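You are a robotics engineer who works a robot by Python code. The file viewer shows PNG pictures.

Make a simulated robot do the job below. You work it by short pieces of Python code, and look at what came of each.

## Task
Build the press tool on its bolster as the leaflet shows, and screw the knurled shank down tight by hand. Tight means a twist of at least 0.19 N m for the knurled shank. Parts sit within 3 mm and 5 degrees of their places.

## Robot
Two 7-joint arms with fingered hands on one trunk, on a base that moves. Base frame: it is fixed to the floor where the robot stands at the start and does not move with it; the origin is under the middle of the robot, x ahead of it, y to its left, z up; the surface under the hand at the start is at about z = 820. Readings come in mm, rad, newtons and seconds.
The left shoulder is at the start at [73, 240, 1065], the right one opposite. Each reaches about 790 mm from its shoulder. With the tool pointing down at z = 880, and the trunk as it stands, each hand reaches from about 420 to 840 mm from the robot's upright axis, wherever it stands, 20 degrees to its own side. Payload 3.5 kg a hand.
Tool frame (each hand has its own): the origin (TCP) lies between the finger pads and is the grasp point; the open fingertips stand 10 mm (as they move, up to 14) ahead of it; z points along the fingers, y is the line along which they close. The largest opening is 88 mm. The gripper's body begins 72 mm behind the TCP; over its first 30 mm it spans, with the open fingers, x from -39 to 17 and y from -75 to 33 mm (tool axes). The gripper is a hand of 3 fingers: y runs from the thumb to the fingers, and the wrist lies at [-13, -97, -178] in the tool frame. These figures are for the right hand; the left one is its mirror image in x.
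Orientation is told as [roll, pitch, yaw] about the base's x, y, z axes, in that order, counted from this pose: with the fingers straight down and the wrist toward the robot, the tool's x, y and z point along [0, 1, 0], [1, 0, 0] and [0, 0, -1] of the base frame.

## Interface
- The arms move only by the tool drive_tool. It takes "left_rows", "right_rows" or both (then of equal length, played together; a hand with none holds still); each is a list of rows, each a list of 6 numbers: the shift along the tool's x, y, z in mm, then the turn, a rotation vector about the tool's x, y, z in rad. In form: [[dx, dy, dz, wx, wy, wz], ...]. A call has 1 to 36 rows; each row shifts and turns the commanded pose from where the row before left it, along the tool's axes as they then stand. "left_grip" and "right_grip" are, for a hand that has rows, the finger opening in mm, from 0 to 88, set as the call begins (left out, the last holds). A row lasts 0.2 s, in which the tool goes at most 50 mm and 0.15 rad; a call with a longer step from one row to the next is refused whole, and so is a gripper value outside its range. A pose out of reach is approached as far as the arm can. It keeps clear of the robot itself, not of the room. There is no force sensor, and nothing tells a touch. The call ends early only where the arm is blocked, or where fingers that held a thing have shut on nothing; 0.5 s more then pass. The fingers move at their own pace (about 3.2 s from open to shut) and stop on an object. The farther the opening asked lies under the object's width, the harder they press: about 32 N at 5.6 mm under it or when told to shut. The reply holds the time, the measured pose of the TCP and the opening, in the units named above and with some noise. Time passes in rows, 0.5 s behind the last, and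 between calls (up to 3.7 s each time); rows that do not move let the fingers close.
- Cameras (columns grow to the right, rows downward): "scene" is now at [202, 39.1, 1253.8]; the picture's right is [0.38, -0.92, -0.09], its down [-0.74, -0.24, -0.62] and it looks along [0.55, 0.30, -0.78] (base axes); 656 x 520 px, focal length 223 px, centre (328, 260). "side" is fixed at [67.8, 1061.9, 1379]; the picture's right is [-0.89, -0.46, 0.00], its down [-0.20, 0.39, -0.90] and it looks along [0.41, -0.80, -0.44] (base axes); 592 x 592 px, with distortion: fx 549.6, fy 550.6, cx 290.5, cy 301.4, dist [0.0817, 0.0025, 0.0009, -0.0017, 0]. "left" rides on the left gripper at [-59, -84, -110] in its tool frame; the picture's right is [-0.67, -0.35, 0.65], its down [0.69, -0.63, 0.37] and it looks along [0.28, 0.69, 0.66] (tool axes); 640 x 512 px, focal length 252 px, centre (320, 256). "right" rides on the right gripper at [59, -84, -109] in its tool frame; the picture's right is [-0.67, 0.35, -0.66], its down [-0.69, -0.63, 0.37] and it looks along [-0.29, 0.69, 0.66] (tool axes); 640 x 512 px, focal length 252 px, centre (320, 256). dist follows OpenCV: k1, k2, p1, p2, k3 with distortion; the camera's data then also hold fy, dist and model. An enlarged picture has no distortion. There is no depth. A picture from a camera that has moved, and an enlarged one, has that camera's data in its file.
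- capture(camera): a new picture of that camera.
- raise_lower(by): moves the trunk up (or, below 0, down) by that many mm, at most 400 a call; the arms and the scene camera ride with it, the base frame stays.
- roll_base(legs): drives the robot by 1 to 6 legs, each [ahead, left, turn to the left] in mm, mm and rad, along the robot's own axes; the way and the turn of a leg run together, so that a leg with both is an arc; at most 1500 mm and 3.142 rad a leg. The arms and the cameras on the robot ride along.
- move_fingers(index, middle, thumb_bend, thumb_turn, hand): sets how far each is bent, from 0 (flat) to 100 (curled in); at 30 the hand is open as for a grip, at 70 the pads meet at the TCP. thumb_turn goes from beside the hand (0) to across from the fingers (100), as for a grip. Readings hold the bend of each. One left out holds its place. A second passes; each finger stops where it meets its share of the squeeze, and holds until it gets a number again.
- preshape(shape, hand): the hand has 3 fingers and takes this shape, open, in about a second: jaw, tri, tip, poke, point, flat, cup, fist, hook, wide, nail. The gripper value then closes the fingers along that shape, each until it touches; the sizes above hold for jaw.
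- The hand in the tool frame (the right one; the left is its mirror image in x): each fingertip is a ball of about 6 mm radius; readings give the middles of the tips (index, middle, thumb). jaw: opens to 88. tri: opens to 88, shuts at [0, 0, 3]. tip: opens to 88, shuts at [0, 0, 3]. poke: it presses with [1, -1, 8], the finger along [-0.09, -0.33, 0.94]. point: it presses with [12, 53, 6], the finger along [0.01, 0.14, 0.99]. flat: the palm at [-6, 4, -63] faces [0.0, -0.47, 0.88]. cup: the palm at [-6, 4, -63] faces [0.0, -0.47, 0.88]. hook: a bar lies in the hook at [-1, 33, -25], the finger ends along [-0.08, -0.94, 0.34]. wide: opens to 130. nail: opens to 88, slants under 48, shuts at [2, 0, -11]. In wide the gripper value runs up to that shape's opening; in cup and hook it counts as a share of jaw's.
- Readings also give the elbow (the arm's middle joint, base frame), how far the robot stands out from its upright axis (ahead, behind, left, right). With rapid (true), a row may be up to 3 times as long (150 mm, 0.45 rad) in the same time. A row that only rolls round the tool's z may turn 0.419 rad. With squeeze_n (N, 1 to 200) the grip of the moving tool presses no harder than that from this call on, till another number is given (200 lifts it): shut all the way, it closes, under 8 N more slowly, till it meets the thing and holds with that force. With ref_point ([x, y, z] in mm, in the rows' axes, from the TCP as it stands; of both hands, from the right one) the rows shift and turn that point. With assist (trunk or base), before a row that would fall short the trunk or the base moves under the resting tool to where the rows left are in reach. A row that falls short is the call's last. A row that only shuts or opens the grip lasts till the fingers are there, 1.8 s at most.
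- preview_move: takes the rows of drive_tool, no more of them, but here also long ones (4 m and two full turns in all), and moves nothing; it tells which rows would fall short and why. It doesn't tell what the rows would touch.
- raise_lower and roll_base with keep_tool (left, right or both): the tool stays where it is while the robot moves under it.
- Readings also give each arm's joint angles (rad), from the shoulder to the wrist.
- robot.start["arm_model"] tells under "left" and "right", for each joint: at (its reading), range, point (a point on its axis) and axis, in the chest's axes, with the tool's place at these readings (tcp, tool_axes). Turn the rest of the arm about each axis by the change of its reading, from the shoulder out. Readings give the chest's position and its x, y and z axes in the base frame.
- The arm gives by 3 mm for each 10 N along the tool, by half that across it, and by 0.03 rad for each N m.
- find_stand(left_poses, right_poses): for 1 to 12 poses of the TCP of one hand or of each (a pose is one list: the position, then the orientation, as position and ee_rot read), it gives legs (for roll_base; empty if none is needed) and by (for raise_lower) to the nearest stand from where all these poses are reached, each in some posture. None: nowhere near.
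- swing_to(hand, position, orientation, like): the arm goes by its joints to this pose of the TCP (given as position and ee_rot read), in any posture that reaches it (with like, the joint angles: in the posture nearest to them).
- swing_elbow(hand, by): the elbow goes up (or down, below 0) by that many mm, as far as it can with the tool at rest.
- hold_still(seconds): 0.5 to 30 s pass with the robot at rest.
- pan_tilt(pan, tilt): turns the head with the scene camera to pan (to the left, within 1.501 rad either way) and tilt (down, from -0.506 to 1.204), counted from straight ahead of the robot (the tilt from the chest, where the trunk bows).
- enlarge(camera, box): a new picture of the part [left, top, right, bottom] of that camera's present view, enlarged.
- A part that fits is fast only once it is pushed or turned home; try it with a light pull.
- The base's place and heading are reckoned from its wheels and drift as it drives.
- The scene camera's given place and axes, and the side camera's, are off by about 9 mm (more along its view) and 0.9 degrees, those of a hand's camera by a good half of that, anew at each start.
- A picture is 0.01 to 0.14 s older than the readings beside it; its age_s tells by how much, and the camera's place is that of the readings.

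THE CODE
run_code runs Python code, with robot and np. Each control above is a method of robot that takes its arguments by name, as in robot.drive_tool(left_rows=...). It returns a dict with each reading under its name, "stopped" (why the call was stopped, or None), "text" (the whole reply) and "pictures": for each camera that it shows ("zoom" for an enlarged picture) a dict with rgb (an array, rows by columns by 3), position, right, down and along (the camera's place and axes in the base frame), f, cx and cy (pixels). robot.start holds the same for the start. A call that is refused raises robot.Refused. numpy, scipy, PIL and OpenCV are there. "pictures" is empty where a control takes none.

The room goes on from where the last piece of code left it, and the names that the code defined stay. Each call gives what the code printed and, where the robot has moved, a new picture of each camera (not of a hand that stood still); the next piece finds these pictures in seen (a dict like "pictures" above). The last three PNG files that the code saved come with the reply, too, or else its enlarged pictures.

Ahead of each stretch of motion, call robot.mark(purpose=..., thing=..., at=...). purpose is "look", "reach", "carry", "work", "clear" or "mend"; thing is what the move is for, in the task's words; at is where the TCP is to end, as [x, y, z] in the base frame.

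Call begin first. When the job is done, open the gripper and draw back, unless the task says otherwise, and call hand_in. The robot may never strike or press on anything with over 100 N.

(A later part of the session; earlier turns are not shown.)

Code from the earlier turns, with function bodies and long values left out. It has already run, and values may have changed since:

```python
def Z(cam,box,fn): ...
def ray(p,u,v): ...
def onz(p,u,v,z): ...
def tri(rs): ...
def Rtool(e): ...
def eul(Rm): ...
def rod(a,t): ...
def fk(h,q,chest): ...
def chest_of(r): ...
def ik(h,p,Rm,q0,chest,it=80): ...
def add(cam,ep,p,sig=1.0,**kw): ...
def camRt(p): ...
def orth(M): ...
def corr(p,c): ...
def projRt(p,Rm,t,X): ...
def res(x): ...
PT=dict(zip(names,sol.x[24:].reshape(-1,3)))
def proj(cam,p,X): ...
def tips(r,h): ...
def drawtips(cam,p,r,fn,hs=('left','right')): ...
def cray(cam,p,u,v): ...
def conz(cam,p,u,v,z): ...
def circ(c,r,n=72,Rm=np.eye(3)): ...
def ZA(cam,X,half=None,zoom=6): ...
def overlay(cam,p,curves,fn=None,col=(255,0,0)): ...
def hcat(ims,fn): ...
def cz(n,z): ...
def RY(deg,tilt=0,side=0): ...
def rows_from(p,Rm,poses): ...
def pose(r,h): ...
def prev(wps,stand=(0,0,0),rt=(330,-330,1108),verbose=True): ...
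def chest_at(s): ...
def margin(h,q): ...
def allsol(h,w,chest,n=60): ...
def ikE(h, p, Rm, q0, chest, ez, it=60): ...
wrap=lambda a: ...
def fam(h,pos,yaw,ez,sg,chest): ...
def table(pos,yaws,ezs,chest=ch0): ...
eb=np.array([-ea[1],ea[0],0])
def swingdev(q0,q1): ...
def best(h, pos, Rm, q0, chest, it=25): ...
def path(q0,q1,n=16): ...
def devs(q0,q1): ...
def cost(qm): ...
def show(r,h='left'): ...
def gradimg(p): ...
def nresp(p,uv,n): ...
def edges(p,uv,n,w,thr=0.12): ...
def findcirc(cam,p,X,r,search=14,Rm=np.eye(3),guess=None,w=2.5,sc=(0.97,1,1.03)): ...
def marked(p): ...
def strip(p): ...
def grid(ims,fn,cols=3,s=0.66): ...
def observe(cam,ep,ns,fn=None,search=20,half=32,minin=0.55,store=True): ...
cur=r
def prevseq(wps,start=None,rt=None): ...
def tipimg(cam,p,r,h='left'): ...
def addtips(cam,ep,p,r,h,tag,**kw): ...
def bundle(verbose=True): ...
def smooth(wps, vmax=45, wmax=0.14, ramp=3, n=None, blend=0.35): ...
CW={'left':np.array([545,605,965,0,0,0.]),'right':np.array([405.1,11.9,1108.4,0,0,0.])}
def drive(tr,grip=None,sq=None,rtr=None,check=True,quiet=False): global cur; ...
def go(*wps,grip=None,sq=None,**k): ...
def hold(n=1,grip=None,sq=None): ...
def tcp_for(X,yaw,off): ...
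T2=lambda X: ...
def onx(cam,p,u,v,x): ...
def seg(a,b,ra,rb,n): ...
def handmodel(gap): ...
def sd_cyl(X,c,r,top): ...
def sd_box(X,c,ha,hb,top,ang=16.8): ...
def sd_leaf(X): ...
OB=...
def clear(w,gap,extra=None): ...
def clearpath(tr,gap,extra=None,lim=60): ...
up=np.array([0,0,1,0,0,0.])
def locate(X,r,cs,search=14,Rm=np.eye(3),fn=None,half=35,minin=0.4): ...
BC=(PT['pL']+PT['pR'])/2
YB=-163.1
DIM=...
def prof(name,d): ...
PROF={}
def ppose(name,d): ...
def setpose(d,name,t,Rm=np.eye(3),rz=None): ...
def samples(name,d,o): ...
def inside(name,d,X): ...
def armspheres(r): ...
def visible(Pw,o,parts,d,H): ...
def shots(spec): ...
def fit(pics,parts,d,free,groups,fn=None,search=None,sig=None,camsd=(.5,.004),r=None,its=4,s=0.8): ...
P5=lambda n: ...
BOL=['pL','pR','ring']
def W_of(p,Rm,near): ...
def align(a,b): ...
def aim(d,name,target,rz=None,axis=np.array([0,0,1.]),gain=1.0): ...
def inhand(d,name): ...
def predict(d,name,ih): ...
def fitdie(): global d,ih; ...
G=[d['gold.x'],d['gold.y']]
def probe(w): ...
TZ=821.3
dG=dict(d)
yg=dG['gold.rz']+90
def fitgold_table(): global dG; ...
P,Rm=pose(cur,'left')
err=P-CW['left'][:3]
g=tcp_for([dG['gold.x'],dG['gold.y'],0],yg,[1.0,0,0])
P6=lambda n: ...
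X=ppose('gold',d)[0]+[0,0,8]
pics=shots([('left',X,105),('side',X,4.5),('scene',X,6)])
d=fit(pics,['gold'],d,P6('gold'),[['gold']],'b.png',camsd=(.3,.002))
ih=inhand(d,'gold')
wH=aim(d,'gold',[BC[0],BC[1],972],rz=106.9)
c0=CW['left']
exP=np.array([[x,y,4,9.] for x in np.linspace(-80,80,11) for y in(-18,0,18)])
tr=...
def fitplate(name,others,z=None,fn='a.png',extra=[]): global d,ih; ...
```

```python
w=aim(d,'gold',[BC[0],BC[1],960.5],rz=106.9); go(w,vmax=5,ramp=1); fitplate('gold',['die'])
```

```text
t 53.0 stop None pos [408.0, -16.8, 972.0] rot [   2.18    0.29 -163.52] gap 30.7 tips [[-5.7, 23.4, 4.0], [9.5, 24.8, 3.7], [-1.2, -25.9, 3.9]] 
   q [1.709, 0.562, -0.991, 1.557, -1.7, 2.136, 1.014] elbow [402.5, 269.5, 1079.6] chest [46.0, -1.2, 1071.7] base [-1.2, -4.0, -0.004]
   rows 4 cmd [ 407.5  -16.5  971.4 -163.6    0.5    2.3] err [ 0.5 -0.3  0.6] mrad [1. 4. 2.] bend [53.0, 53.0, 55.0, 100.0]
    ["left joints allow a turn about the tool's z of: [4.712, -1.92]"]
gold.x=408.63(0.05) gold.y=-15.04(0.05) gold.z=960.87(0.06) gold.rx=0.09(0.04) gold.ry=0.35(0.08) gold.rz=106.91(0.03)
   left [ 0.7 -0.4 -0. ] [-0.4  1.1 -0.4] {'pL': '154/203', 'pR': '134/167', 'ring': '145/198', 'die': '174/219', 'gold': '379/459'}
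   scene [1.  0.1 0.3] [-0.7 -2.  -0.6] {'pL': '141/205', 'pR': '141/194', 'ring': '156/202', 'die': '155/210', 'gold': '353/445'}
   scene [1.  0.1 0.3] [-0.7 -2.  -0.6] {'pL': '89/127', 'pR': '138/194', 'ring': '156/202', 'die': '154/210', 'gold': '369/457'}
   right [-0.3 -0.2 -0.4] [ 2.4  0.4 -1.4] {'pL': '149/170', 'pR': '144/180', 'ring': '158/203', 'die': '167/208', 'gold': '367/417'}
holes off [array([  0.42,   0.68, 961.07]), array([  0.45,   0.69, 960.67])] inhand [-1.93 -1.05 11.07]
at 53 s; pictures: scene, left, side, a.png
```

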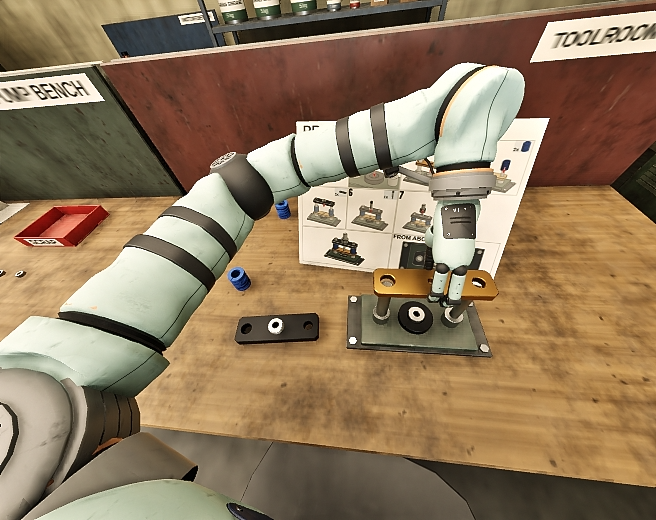

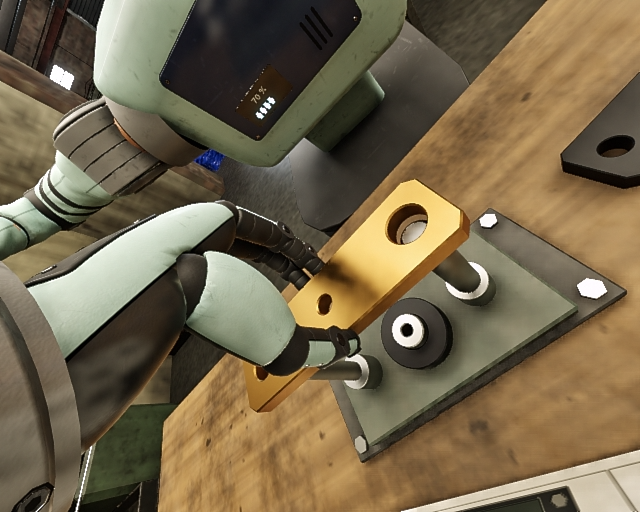

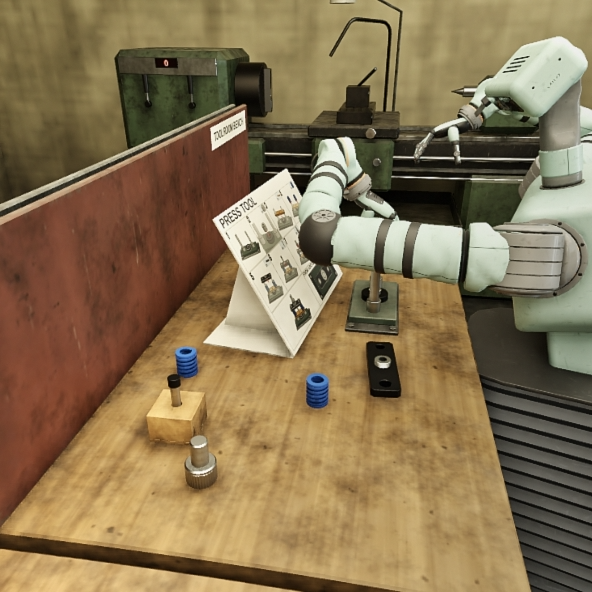

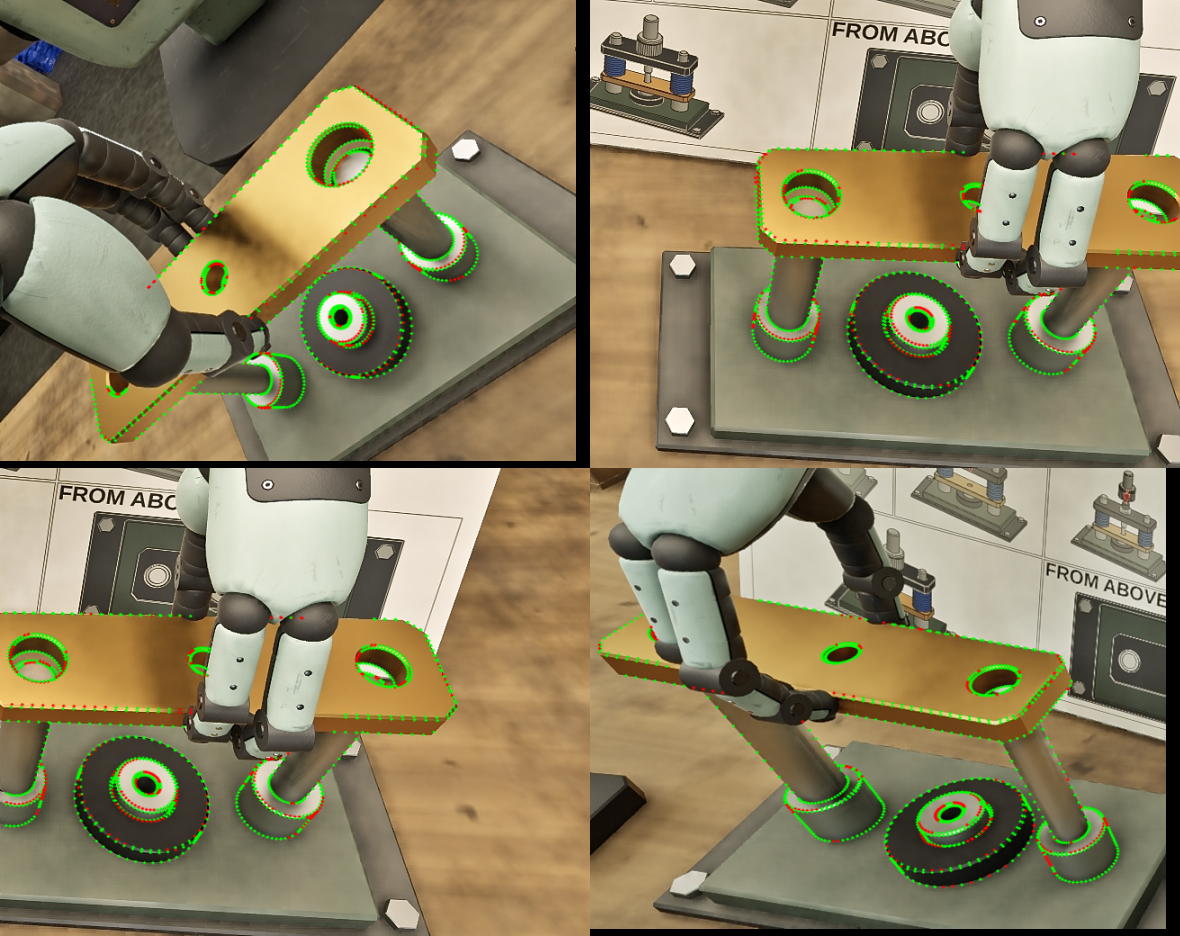

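```python
w=aim(d,'gold',[BC[0],BC[1],945],rz=106.9); w1_=w.copy(); w1_[2]=CW['left'][2]-3
drive(np.linspace(w1_,w,5)); fitplate('gold',['die'],fn='b.png')
assert abs(d['gold.z']-945)<1.6 and abs(d['gold.rx'])<1.2 and abs(d['gold.ry'])<2
w=aim(d,'gold',[BC[0],BC[1],869.7]); print(clear(w,40))
go(w,vmax=9,ramp=2); fitplate('gold',['die'])
```

```text
t 54.2 stop None pos [406.6, -16.4, 956.7] rot [   2.46    0.74 -163.46] gap 30.8 tips [[-5.7, 23.4, 4.0], [8.5, 24.5, 3.9], [-1.2, -25.9, 3.9]] 
   q [1.682, 0.557, -1.002, 1.573, -1.716, 2.105, 1.023] elbow [403.4, 270.9, 1068.8] chest [45.9, -0.8, 1071.5] base [-1.2, -4.0, -0.004]
   rows 5 cmd [ 407.   -17.2  955.5 -163.6    0.8    2.5] err [-0.4  0.8  1.2] mrad [0. 1. 3.] bend [53.0, 53.0, 55.0, 100.0]
    ["left joints allow a turn about the tool's z of: [4.712, -1.745]"]
gold.x=408.28(0.03) gold.y=-16.04(0.03) gold.z=945.30(0.04) gold.rx=0.39(0.04) gold.ry=0.05(0.09) gold.rz=106.94(0.03)
   left [-0.5 -0.8 -0.5] [-1.3  2.9 -1.7] {'pL': '194/252', 'pR': '128/173', 'ring': '121/176', 'die': '172/216', 'gold': '356/448'}
   scene [0.6 0.3 0.2] [-0.3 -1.3 -1.1] {'pL': '181/258', 'pR': '186/233', 'ring': '139/179', 'die': '151/210', 'gold': '311/412'}
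   scene [0.6 0.3 0.2] [-0.3 -1.3 -1.1] {'pL': '154/205', 'pR': '181/233', 'ring': '141/179', 'die': '149/210', 'gold': '310/412'}
   right [-0.5 -0.3 -0.6] [ 1.8  0.6 -2. ] {'pL': '133/164', 'pR': '220/264', 'ring': '164/203', 'die': '170/208', 'gold': '330/387'}
holes off [array([  0.04,  -0.33, 945.73]), array([  0.11,  -0.3 , 944.88])] inhand [-0.36 -1.56 11.41]
{'wall': 261.3, 'table': 47.8, 'leaf': 107.5, 'punch': 434.3, 'block': 410.4, 'shank': 502.5, 'spr1': 298.7, 'spr2': 336.3, 'pL': 31.8, 'pR': 23.9}
t 56.4 stop None pos [406.6, -16.9, 880.3] rot [   2.81    0.74 -163.52] gap 30.8 tips [[-5.7, 23.4, 4.0], [8.5, 24.5, 3.9], [-1.2, -25.9, 3.9]] 
   q [1.553, 0.539, -1.075, 1.595, -1.773, 1.981, 1.014] elbow [402.0, 277.4, 1028.8] chest [46.3, -1.1, 1071.5] base [-1.2, -4.0, -0.004]
   rows 10 cmd [ 406.9  -16.8  879.9 -163.6    0.7    2.9] err [-0.3 -0.1  0.4] mrad [1. 0. 2.] bend [53.0, 53.0, 55.0, 100.0]
    ["left joints allow a turn about the tool's z of: [6.283, -1.745]"]
gold.x=408.14(0.04) gold.y=-15.74(0.04) gold.z=869.75(0.05) gold.rx=0.09(0.06) gold.ry=-0.20(0.12) gold.rz=106.73(0.03)
   left [-0.2 -0.8  0.8] [-1.8  5.8 -2.3] {'pL': '63/70', 'pR': '20/24', 'ring': '47/55', 'gold': '316/375'}
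   scene [0.6 0.1 0.2] [-0.5 -1.3 -0.4] {'pL': '113/136', 'pR': '68/79', 'ring': '31/37', 'die': '3/4', 'gold': '244/350'}
   scene [0.6 0.1 0.2] [-0.5 -1.3 -0.4] {'pL': '109/136', 'pR': '111/134', 'ring': '30/37', 'die': '3/4', 'gold': '244/350'}
   right [-0.6 -0.6 -0.4] [ 1.3  0.7 -2.3] {'pL': '53/59', 'pR': '133/149', 'ring': '32/50', 'gold': '321/369'}
holes off [array([  0.12,   0.04, 869.79]), array([ -0.23,  -0.07, 869.72])] inhand [-1.19 -1.67 10.52]
at 56 s; pictures: scene, left, side, b.png, a.png
```

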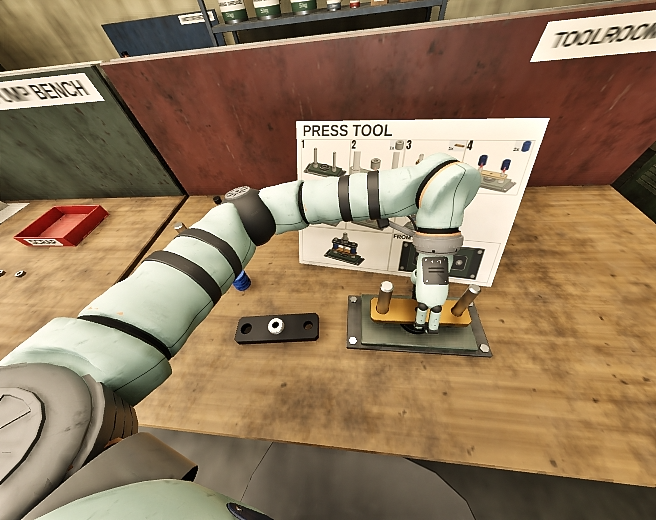

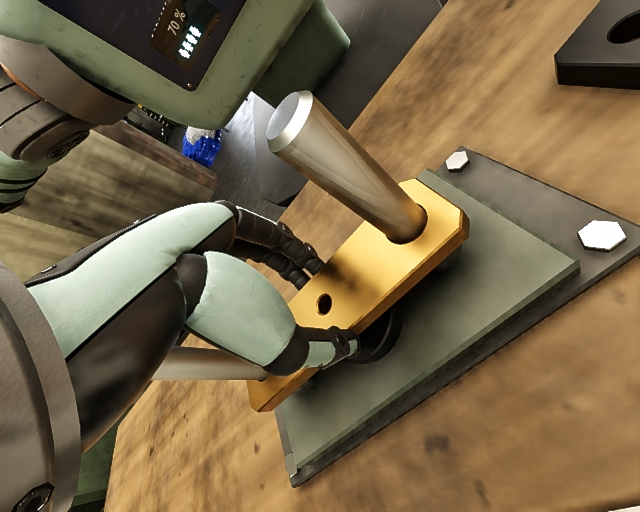

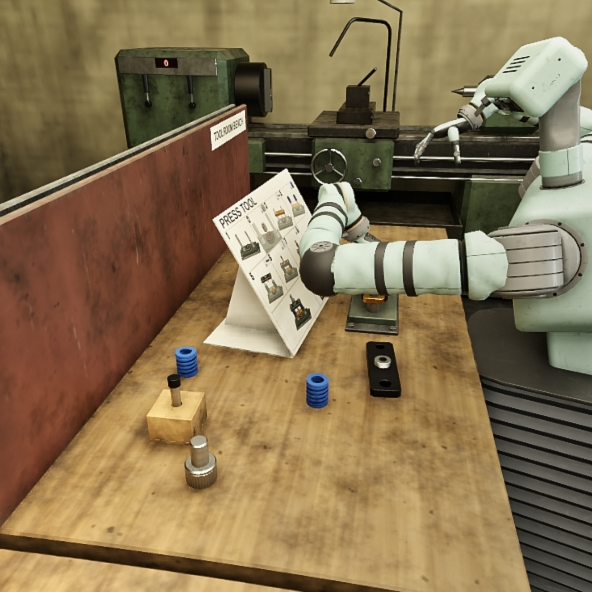

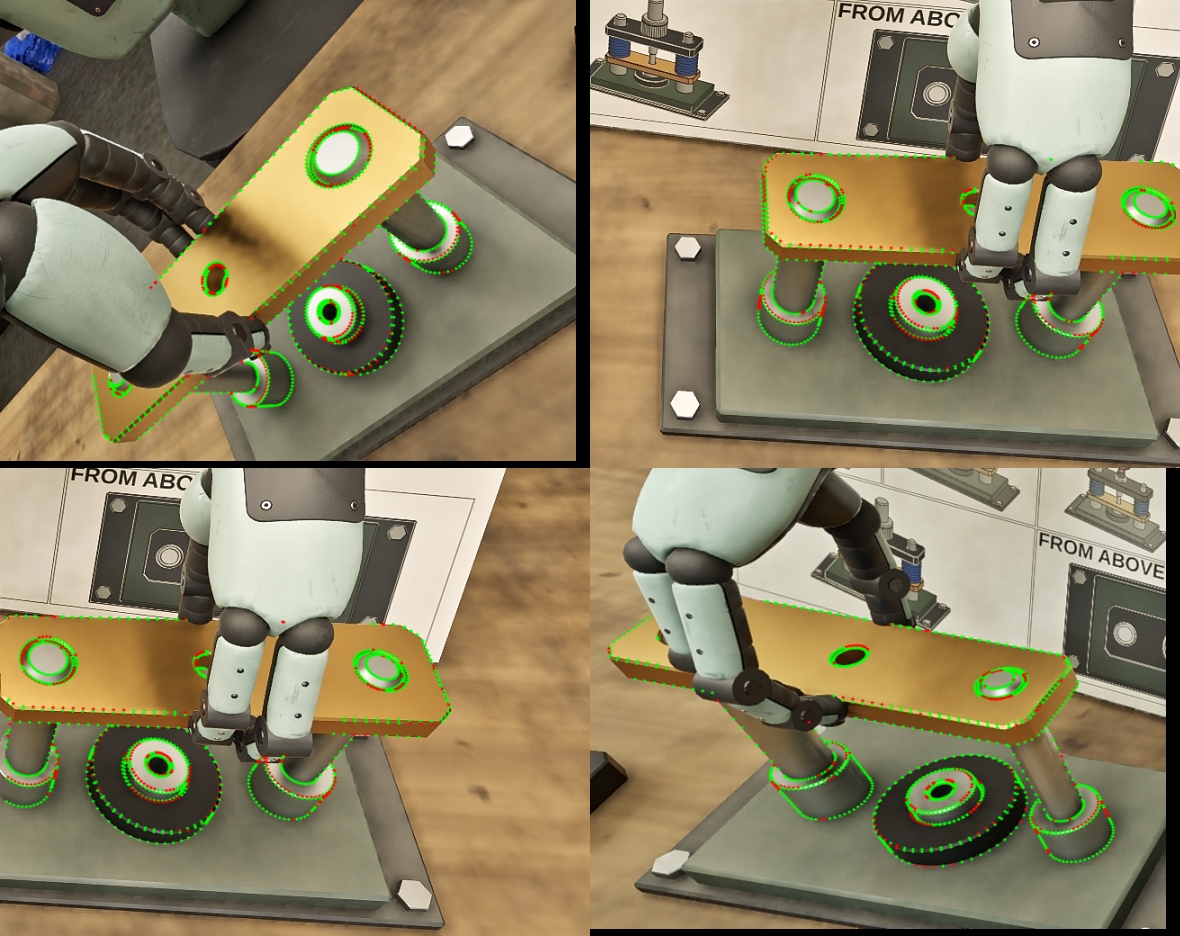

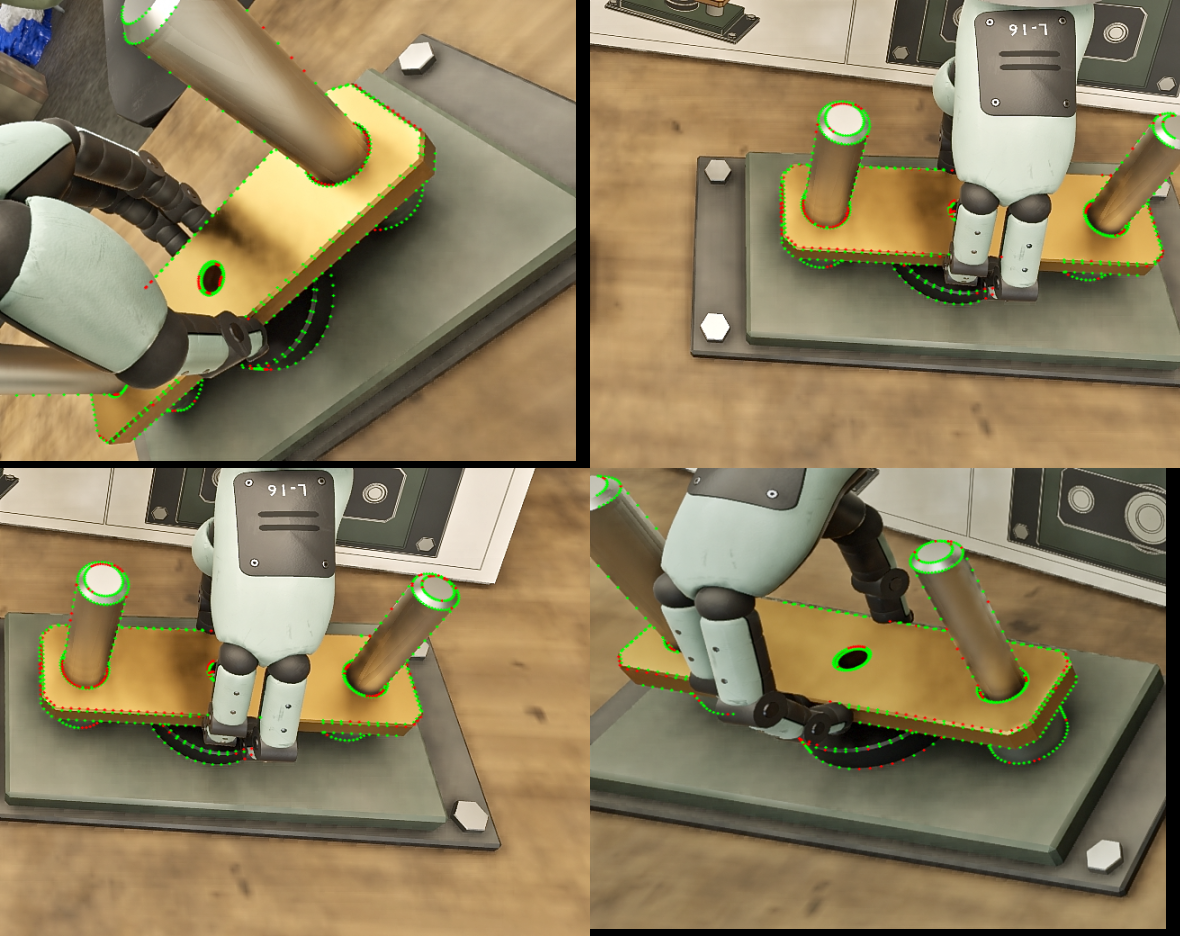

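```python
DIM.update({k:d[k] for k in P6('gold')})
DIM.update(sro=18.8,sri=10.8,sh=44.5)
for n in('spr1','spr2'): PROF[n]=lambda d:[(d['sri'],0),(d['sri'],d['sh']),(d['sro'],d['sh']),(d['sro'],0)]
robot.mark(purpose='clear',thing='gold stripper plate',at=[BC[0],BC[1],990])
hold(1,grip=56)
c0=CW['left']; ys=-160; g=tcp_for(PT['spr1'],ys,[1.2,0,0])
tr=smooth([c0,[c0[0],c0[1],1020,-163],[g[0],g[1]-10,975,ys],[g[0],g[1],885,ys]],blend=0.35)
print(len(tr),clearpath(tr,56)); assert min(clearpath(tr,56).values())>10
robot.mark(purpose='reach',thing='first spring',at=[g[0],g[1],855])
drive(tr)
def fit_table(n,dd,zc,half=45,extra=[],cs=('left','side','scene')):
    X=ppose(n,dd)[0]+[0,0,zc]; pics=shots([(c,X,half if c=='left' else 6) for c in cs])
    dd=fit(pics,[n],dd,[n+'.x',n+'.y',n+'.z']+extra,[[n]],'a.png',camsd=(.3,.002)); print('in tool',inhand(dd,n)[0].round(1)); return dd
d=dict(DIM); setpose(d,'spr1',cz('spr1',TZ)); d=fit_table('spr1',d,25,extra=['sro','sri','sh'])
```

```text
t 57.9 stop None pos [406.2, -16.0, 880.1] rot [   2.81    0.74 -163.52] gap 58.3 tips [[-4.2, 33.6, 4.5], [9.1, 34.0, 4.0], [0.0, -35.0, 3.3]] 
   q [1.552, 0.539, -1.077, 1.593, -1.775, 1.979, 1.012] elbow [401.0, 276.7, 1027.7] chest [45.6, -1.2, 1071.5] base [-1.2, -4.0, -0.004]
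   rows 1 cmd [ 406.9  -16.8  879.9 -163.6    0.7    2.9] err [-0.7  0.8  0.2] mrad [1. 0. 2.] bend [44.0, 44.0, 43.0, 99.0]
    ["left joints allow a turn about the tool's z of: [6.283, -1.745]"]
16 {'table': 53.5, 'spr1': 14.6, 'pL': 34.3, 'pR': 26.8}
t 62.1 stop None pos [375.3, 367.7, 886.6] rot [  -0.17   -0.06 -160.37] gap 57.4 tips [[-4.2, 33.6, 4.5], [9.1, 34.0, 4.0], [0.0, -35.0, 3.3]] 
   q [1.325, 1.632, -1.173, 1.868, -1.747, 2.241, 0.108] elbow [218.5, 513.7, 1115.9] chest [45.2, -2.0, 1068.5] base [-1.2, -4.0, -0.004]
   rows 16 cmd [ 374.8  366.9  885.  -160.     0.     0. ] err [0.5 0.8 1.6] mrad [ 2.  2. -6.] bend [44.0, 44.0, 44.0, 99.0]
    ["left joints allow a turn about the tool's z of: [2.094, -2.443]"]
spr1.x=376.30(0.38) spr1.y=365.09(0.40) spr1.z=820.61(0.46) sro=18.53(0.04) sri=10.88(0.03) sh=44.85(0.10)
   left [-0.  -0.1 -0. ] [ 0.7 -0.5  0.3] {'spr1': '91/142'}
   side [-0.  0.  0.] [-0.  -0.3 -0.8] {'spr1': '117/149'}
   scene [0.1 0.  0. ] [-0.6  2.9 -0.3] {'spr1': '114/134'}
in tool [ 3.  -0.1 66. ]
at 62 s; pictures: scene, left, side, a.png
```

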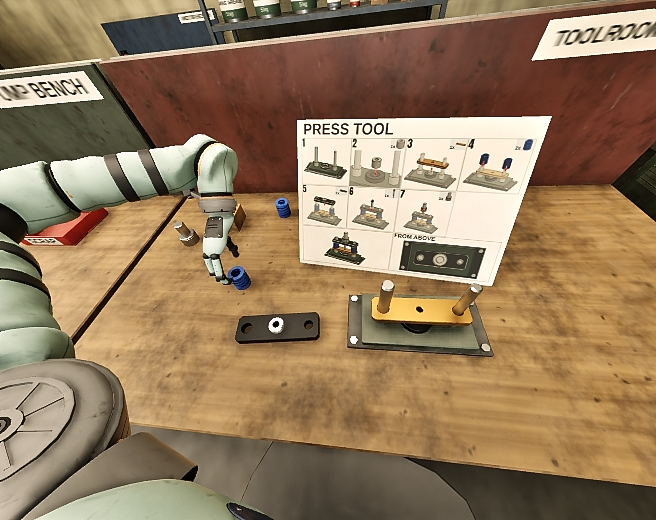

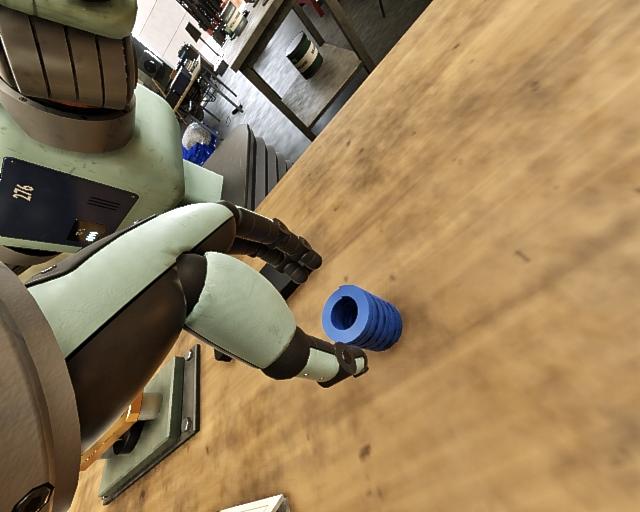

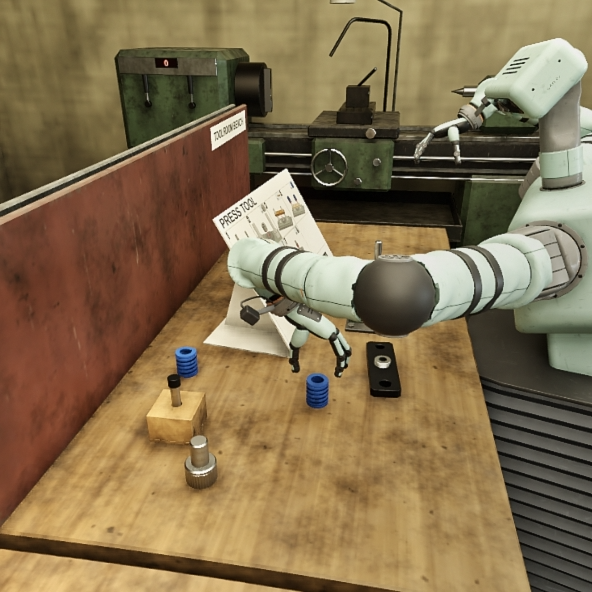

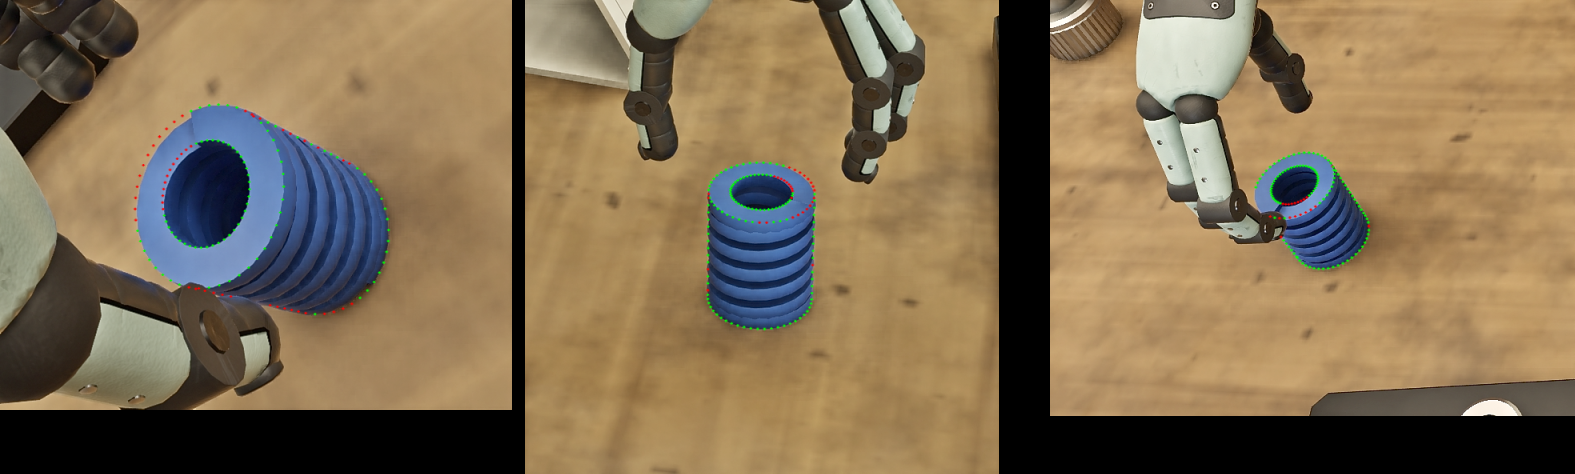

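```python
DIM.update(sro=18.55,sri=10.9,sh=44.7)
def grasp_round(n,z,sq,xo=1.2):
    P,Rm=pose(cur,'left'); err=P-CW['left'][:3]; g=tcp_for(ppose(n,d)[0],CW['left'][3],[xo,0,0])
    go([g[0]-err[0]*.7,g[1]-err[1]*.7,z,CW['left'][3]],vmax=11,ramp=2); hold(1,grip=0,sq=sq)
grasp_round('spr1',853,16)
X=ppose('spr1',d)[0]+[0,0,25]; d.update(DIM)
d=fit(shots([('left',X,45),('side',X,6),('scene',X,6)]),['spr1'],d,P5('spr1'),[['spr1']],'b.png',camsd=(.3,.002)); ih=inhand(d,'spr1'); print(ih[0])
assert 22<cur['left_finger_gap']<38
OB.pop('spr1'); PR=ppose('pR',DIM)[0]; PL=ppose('pL',DIM)[0]
wH=np.r_[np.r_[PR[:2],972]-RY(YB)@ih[0],YB,0,0]; c0=CW['left']; exS=np.array([[0,0,15,22.]])
tr=smooth([c0,[c0[0],c0[1]-5,985,c0[3]],[wH[0]-25,wH[1]+190,1032,YB],[wH[0],wH[1],1032,YB],wH],blend=0.4,vmax=42)
print(len(tr),clearpath(tr[1:],34,exS))
robot.mark(purpose='carry',thing='first spring',at=[PR[0],PR[1],914])
drive(tr)
def fitround(name,others,C,zc,fn='a.png',extra=[],halfL=62,halfR=75):
    global d,ih
    d=predict(d,name,ih); X=ppose(name,d)[0]+[0,0,zc]
    pics=shots([('left',X,halfL),('scene',X,4.5),('right',X,halfR),('side',X-[0,0,15],5.5)])
    d=fit(pics,BOL+others+[name],d,P5(name)+extra,[BOL+others,[name]],fn,s=0.85,search=[2.5,4]); ih=inhand(d,name)
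    print('off',(ppose(name,d)[0]-np.r_[C[:2],0]).round(2),'inhand',ih[0].round(2))
fitround('spr1',['die','gold'],PR,0)
```

```text
t 63.6 stop None pos [375.3, 366.6, 854.3] rot [  -0.17   -0.06 -160.37] gap 57.4 tips [[-4.2, 33.6, 4.5], [9.1, 34.0, 4.0], [0.0, -35.0, 3.3]] 
   q [1.257, 1.593, -1.18, 1.859, -1.742, 2.14, 0.148] elbow [220.7, 514.0, 1103.2] chest [45.2, -2.0, 1068.5] base [-1.2, -4.0, -0.004]
   rows 5 cmd [ 375.5  365.6  853.  -160.     0.     0. ] err [-0.2  1.   1.3] mrad [ 2.  2. -6.] bend [44.0, 44.0, 44.0, 99.0]
    ["left joints allow a turn about the tool's z of: [2.094, -2.443]"]
t 65.4 stop None pos [375.4, 366.7, 854.1] rot [  -0.17   -0.06 -160.37] gap 32.0 tips [[-5.5, 21.2, 3.5], [9.9, 19.9, 3.0], [0.7, -23.9, 1.8]] 
   q [1.257, 1.593, -1.18, 1.859, -1.74, 2.14, 0.15] elbow [220.7, 514.0, 1103.2] chest [45.3, -1.9, 1068.5] base [-1.2, -4.0, -0.004]
   rows 1 cmd [ 375.5  365.6  853.  -160.     0.     0. ] err [-0.1  1.1  1.1] mrad [ 2.  2. -6.] bend [57.0, 58.0, 55.0, 100.0]
    ["left joints allow a turn about the tool's z of: [2.094, -2.443]"]
spr1.x=376.75(0.40) spr1.y=367.64(0.39) spr1.z=821.46(0.34) spr1.rx=0.30(0.11) spr1.ry=0.03(0.11)
   left [-0.1  0.1 -0. ] [-0.4 -0.1 -0.1] {'spr1': '83/119'}
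   side [ 0.  0. -0.] [-0.6  0.5  0.2] {'spr1': '118/147'}
   scene [-0.  0.  0.] [-1.  -1.2  0.2] {'spr1': '82/94'}
[-0.336 -1.618 32.635]
17 {'table': 29.3, 'pL': 35.6, 'pR': 7.6}
t 70.0 stop None pos [425.8, -73.4, 1002.8] rot [  -0.06    0.   -163.24] gap 29.2 tips [[-5.2, 20.9, 3.5], [9.7, 19.4, 3.5], [0.7, -23.9, 1.8]] 
   q [1.89, 0.375, -1.051, 1.225, -1.703, 2.229, 0.908] elbow [404.7, 197.9, 1113.1] chest [46.8, -1.8, 1068.8] base [-1.2, -4.0, -0.004]
   rows 17 cmd [ 424.8  -75.8 1004.6 -163.1    0.     0. ] err [ 1.   2.4 -1.8] mrad [ 1.  0. -2.] bend [57.0, 58.0, 55.0, 100.0]
    ["left joints allow a turn about the tool's z of: [0.873, -1.745]"]
spr1.x=427.31(0.09) spr1.y=-72.77(0.09) spr1.z=970.53(0.09) spr1.rx=0.56(0.10) spr1.ry=-0.32(0.11)
   left [ 0.9 -0.6 -0.7] [ 0.9  2.4 -0.7] {'pR': '19/22', 'ring': '3/4', 'die': '24/36', 'gold': '225/308', 'spr1': '80/116'}
   scene [ 0.2  0.3 -0.3] [ 0.4 -0.8 -0.3] {'pR': '39/52', 'ring': '39/52', 'die': '18/25', 'gold': '251/329', 'spr1': '92/108'}
   right [-0.6 -0.2  0. ] [ 1.   1.1 -2.3] {'pL': '26/30', 'pR': '75/87', 'ring': '5/9', 'gold': '403/441', 'spr1': '92/121'}
   side [ 0.2 -0.3  0. ] [-0.6 -0.1  0.5] {'pL': '99/106', 'pR': '22/35', 'ring': '48/56', 'gold': '146/238'}
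off [  1.09   2.28 970.53] inhand [-0.14 -1.63 32.27]
at 70 s; pictures: scene, left, side, b.png, a.png
```

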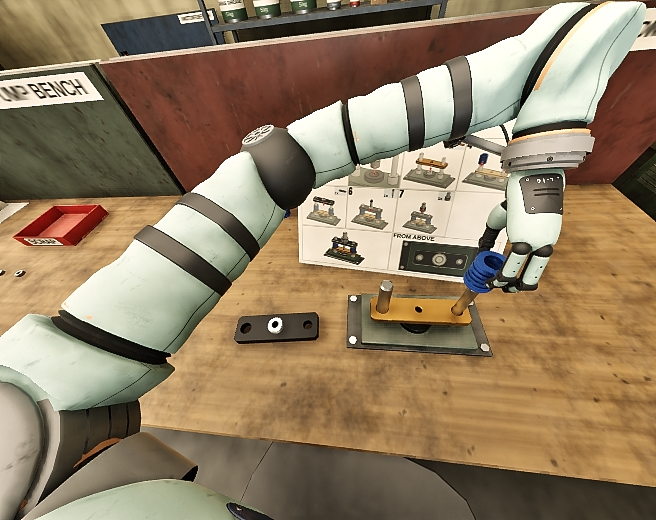

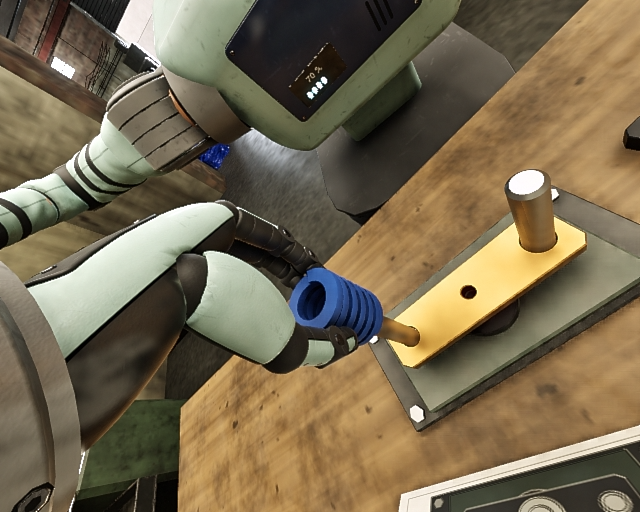

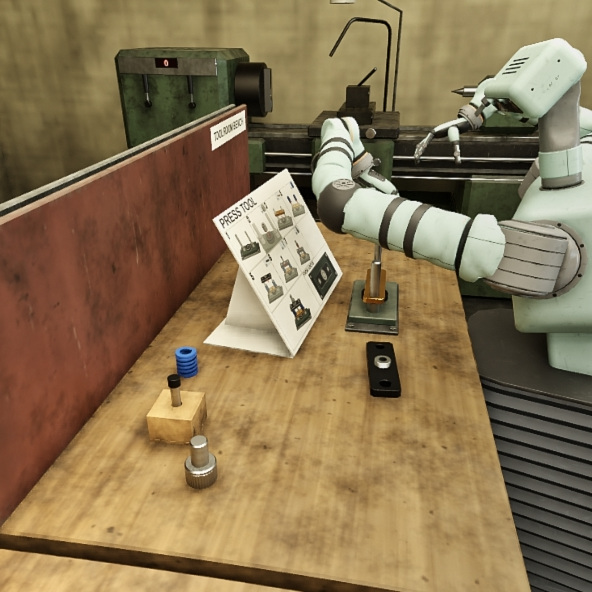

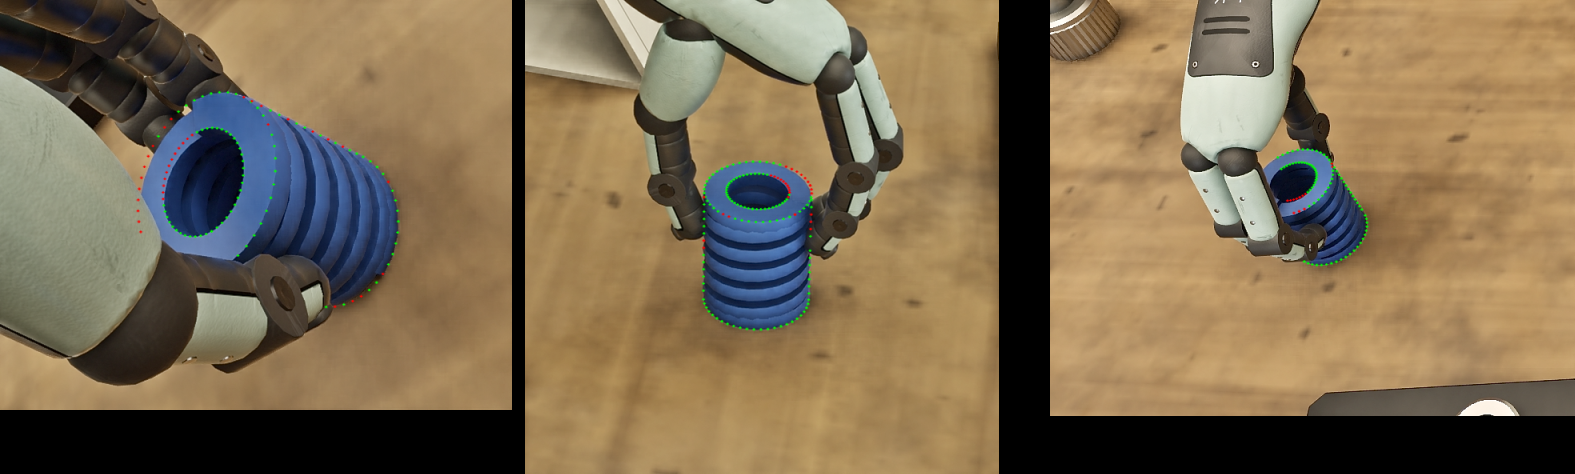

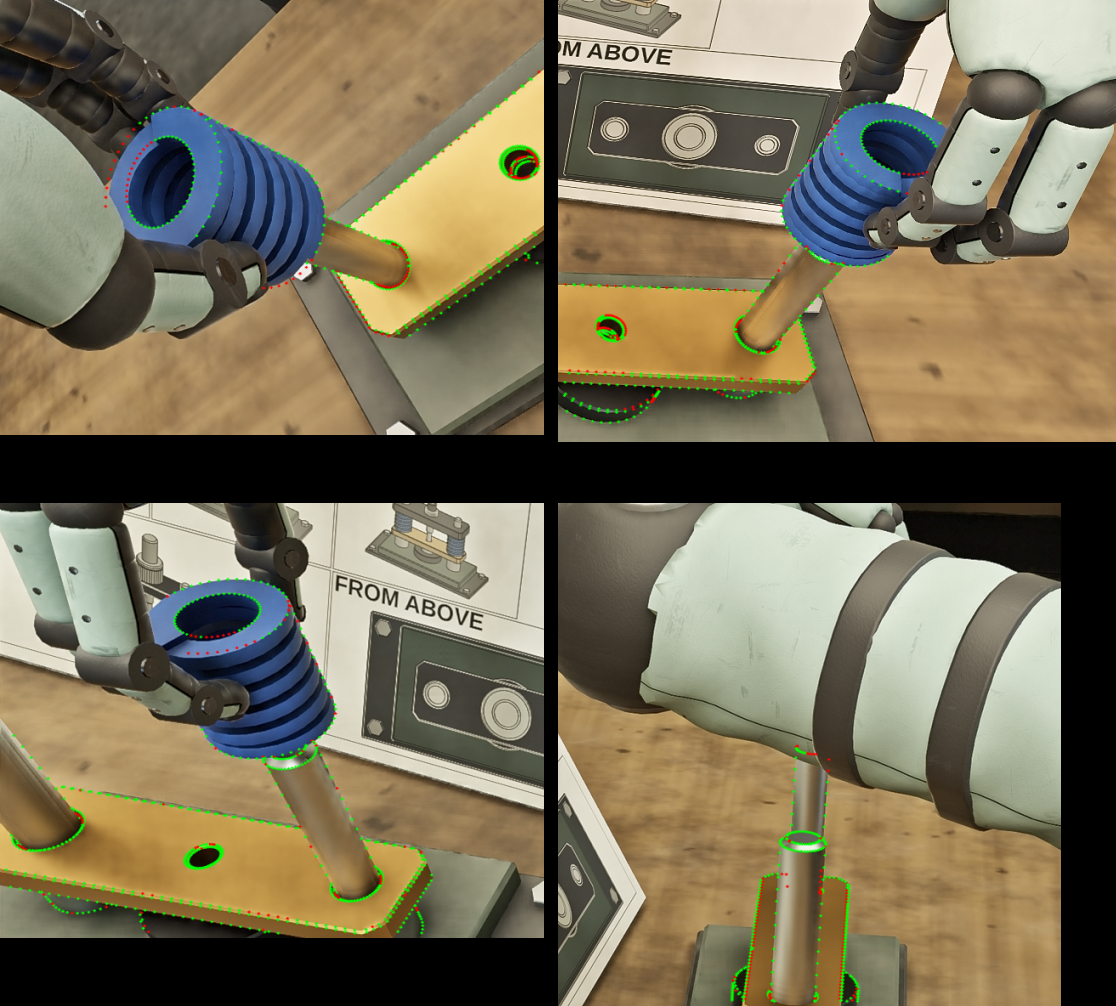

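```python
w=aim(d,'spr1',[PR[0],PR[1],881.6]); w1_=w.copy(); w1_[2]=CW['left'][2]-8
drive(np.vstack([(CW['left']+w1_)/2,w1_,smooth([w1_,w],vmax=11,ramp=2)]))
fitround('spr1',['die','gold'],PR,35)
```

```text
t 72.7 stop None pos [422.6, -77.1, 914.6] rot [   0.46   -0.57 -163.24] gap 29.1 tips [[-5.0, 20.6, 4.2], [9.0, 19.5, 2.9], [-0.9, -24.6, 3.1]] 
   q [1.724, 0.347, -1.1, 1.288, -1.744, 2.072, 0.946] elbow [404.7, 209.3, 1055.6] chest [46.9, -1.8, 1068.8] base [-1.2, -4.0, -0.004]
   rows 11 cmd [ 423.9  -77.8  915.7 -163.1   -0.5    0.4] err [-1.3  0.7 -1.1] mrad [-1.  2. -2.] bend [57.0, 58.0, 55.0, 100.0]
    ["left joints allow a turn about the tool's z of: [1.396, -1.745]"]
spr1.x=425.18(0.08) spr1.y=-75.73(0.08) spr1.z=883.16(0.06) spr1.rx=-0.42(0.11) spr1.ry=-0.11(0.12)
   left [ 0.1  0.2 -0.3] [-2.4  5.4 -2.7] {'pR': '52/91', 'ring': '9/11', 'die': '24/26', 'gold': '194/223', 'spr1': '79/95'}
   scene [-0.1 -0.   0.2] [-0.6  0.5  0.1] {'pR': '58/70', 'ring': '48/60', 'die': '23/25', 'gold': '189/257', 'spr1': '74/84'}
   right [-0.3 -0.2 -0.3] [ 0.5  1.  -1.4] {'pL': '3/5', 'pR': '50/54', 'ring': '40/61', 'gold': '158/169', 'spr1': '65/87'}
   side [-0.2  0.1 -0.1] [-0.5  0.2 -0.3] {'pL': '58/66', 'ring': '61/80', 'gold': '196/285', 'spr1': '16/21'}
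off [ -1.05  -0.68 883.16] inhand [-0.82 -3.18 31.41]
at 73 s; pictures: scene, left, side, a.png
```

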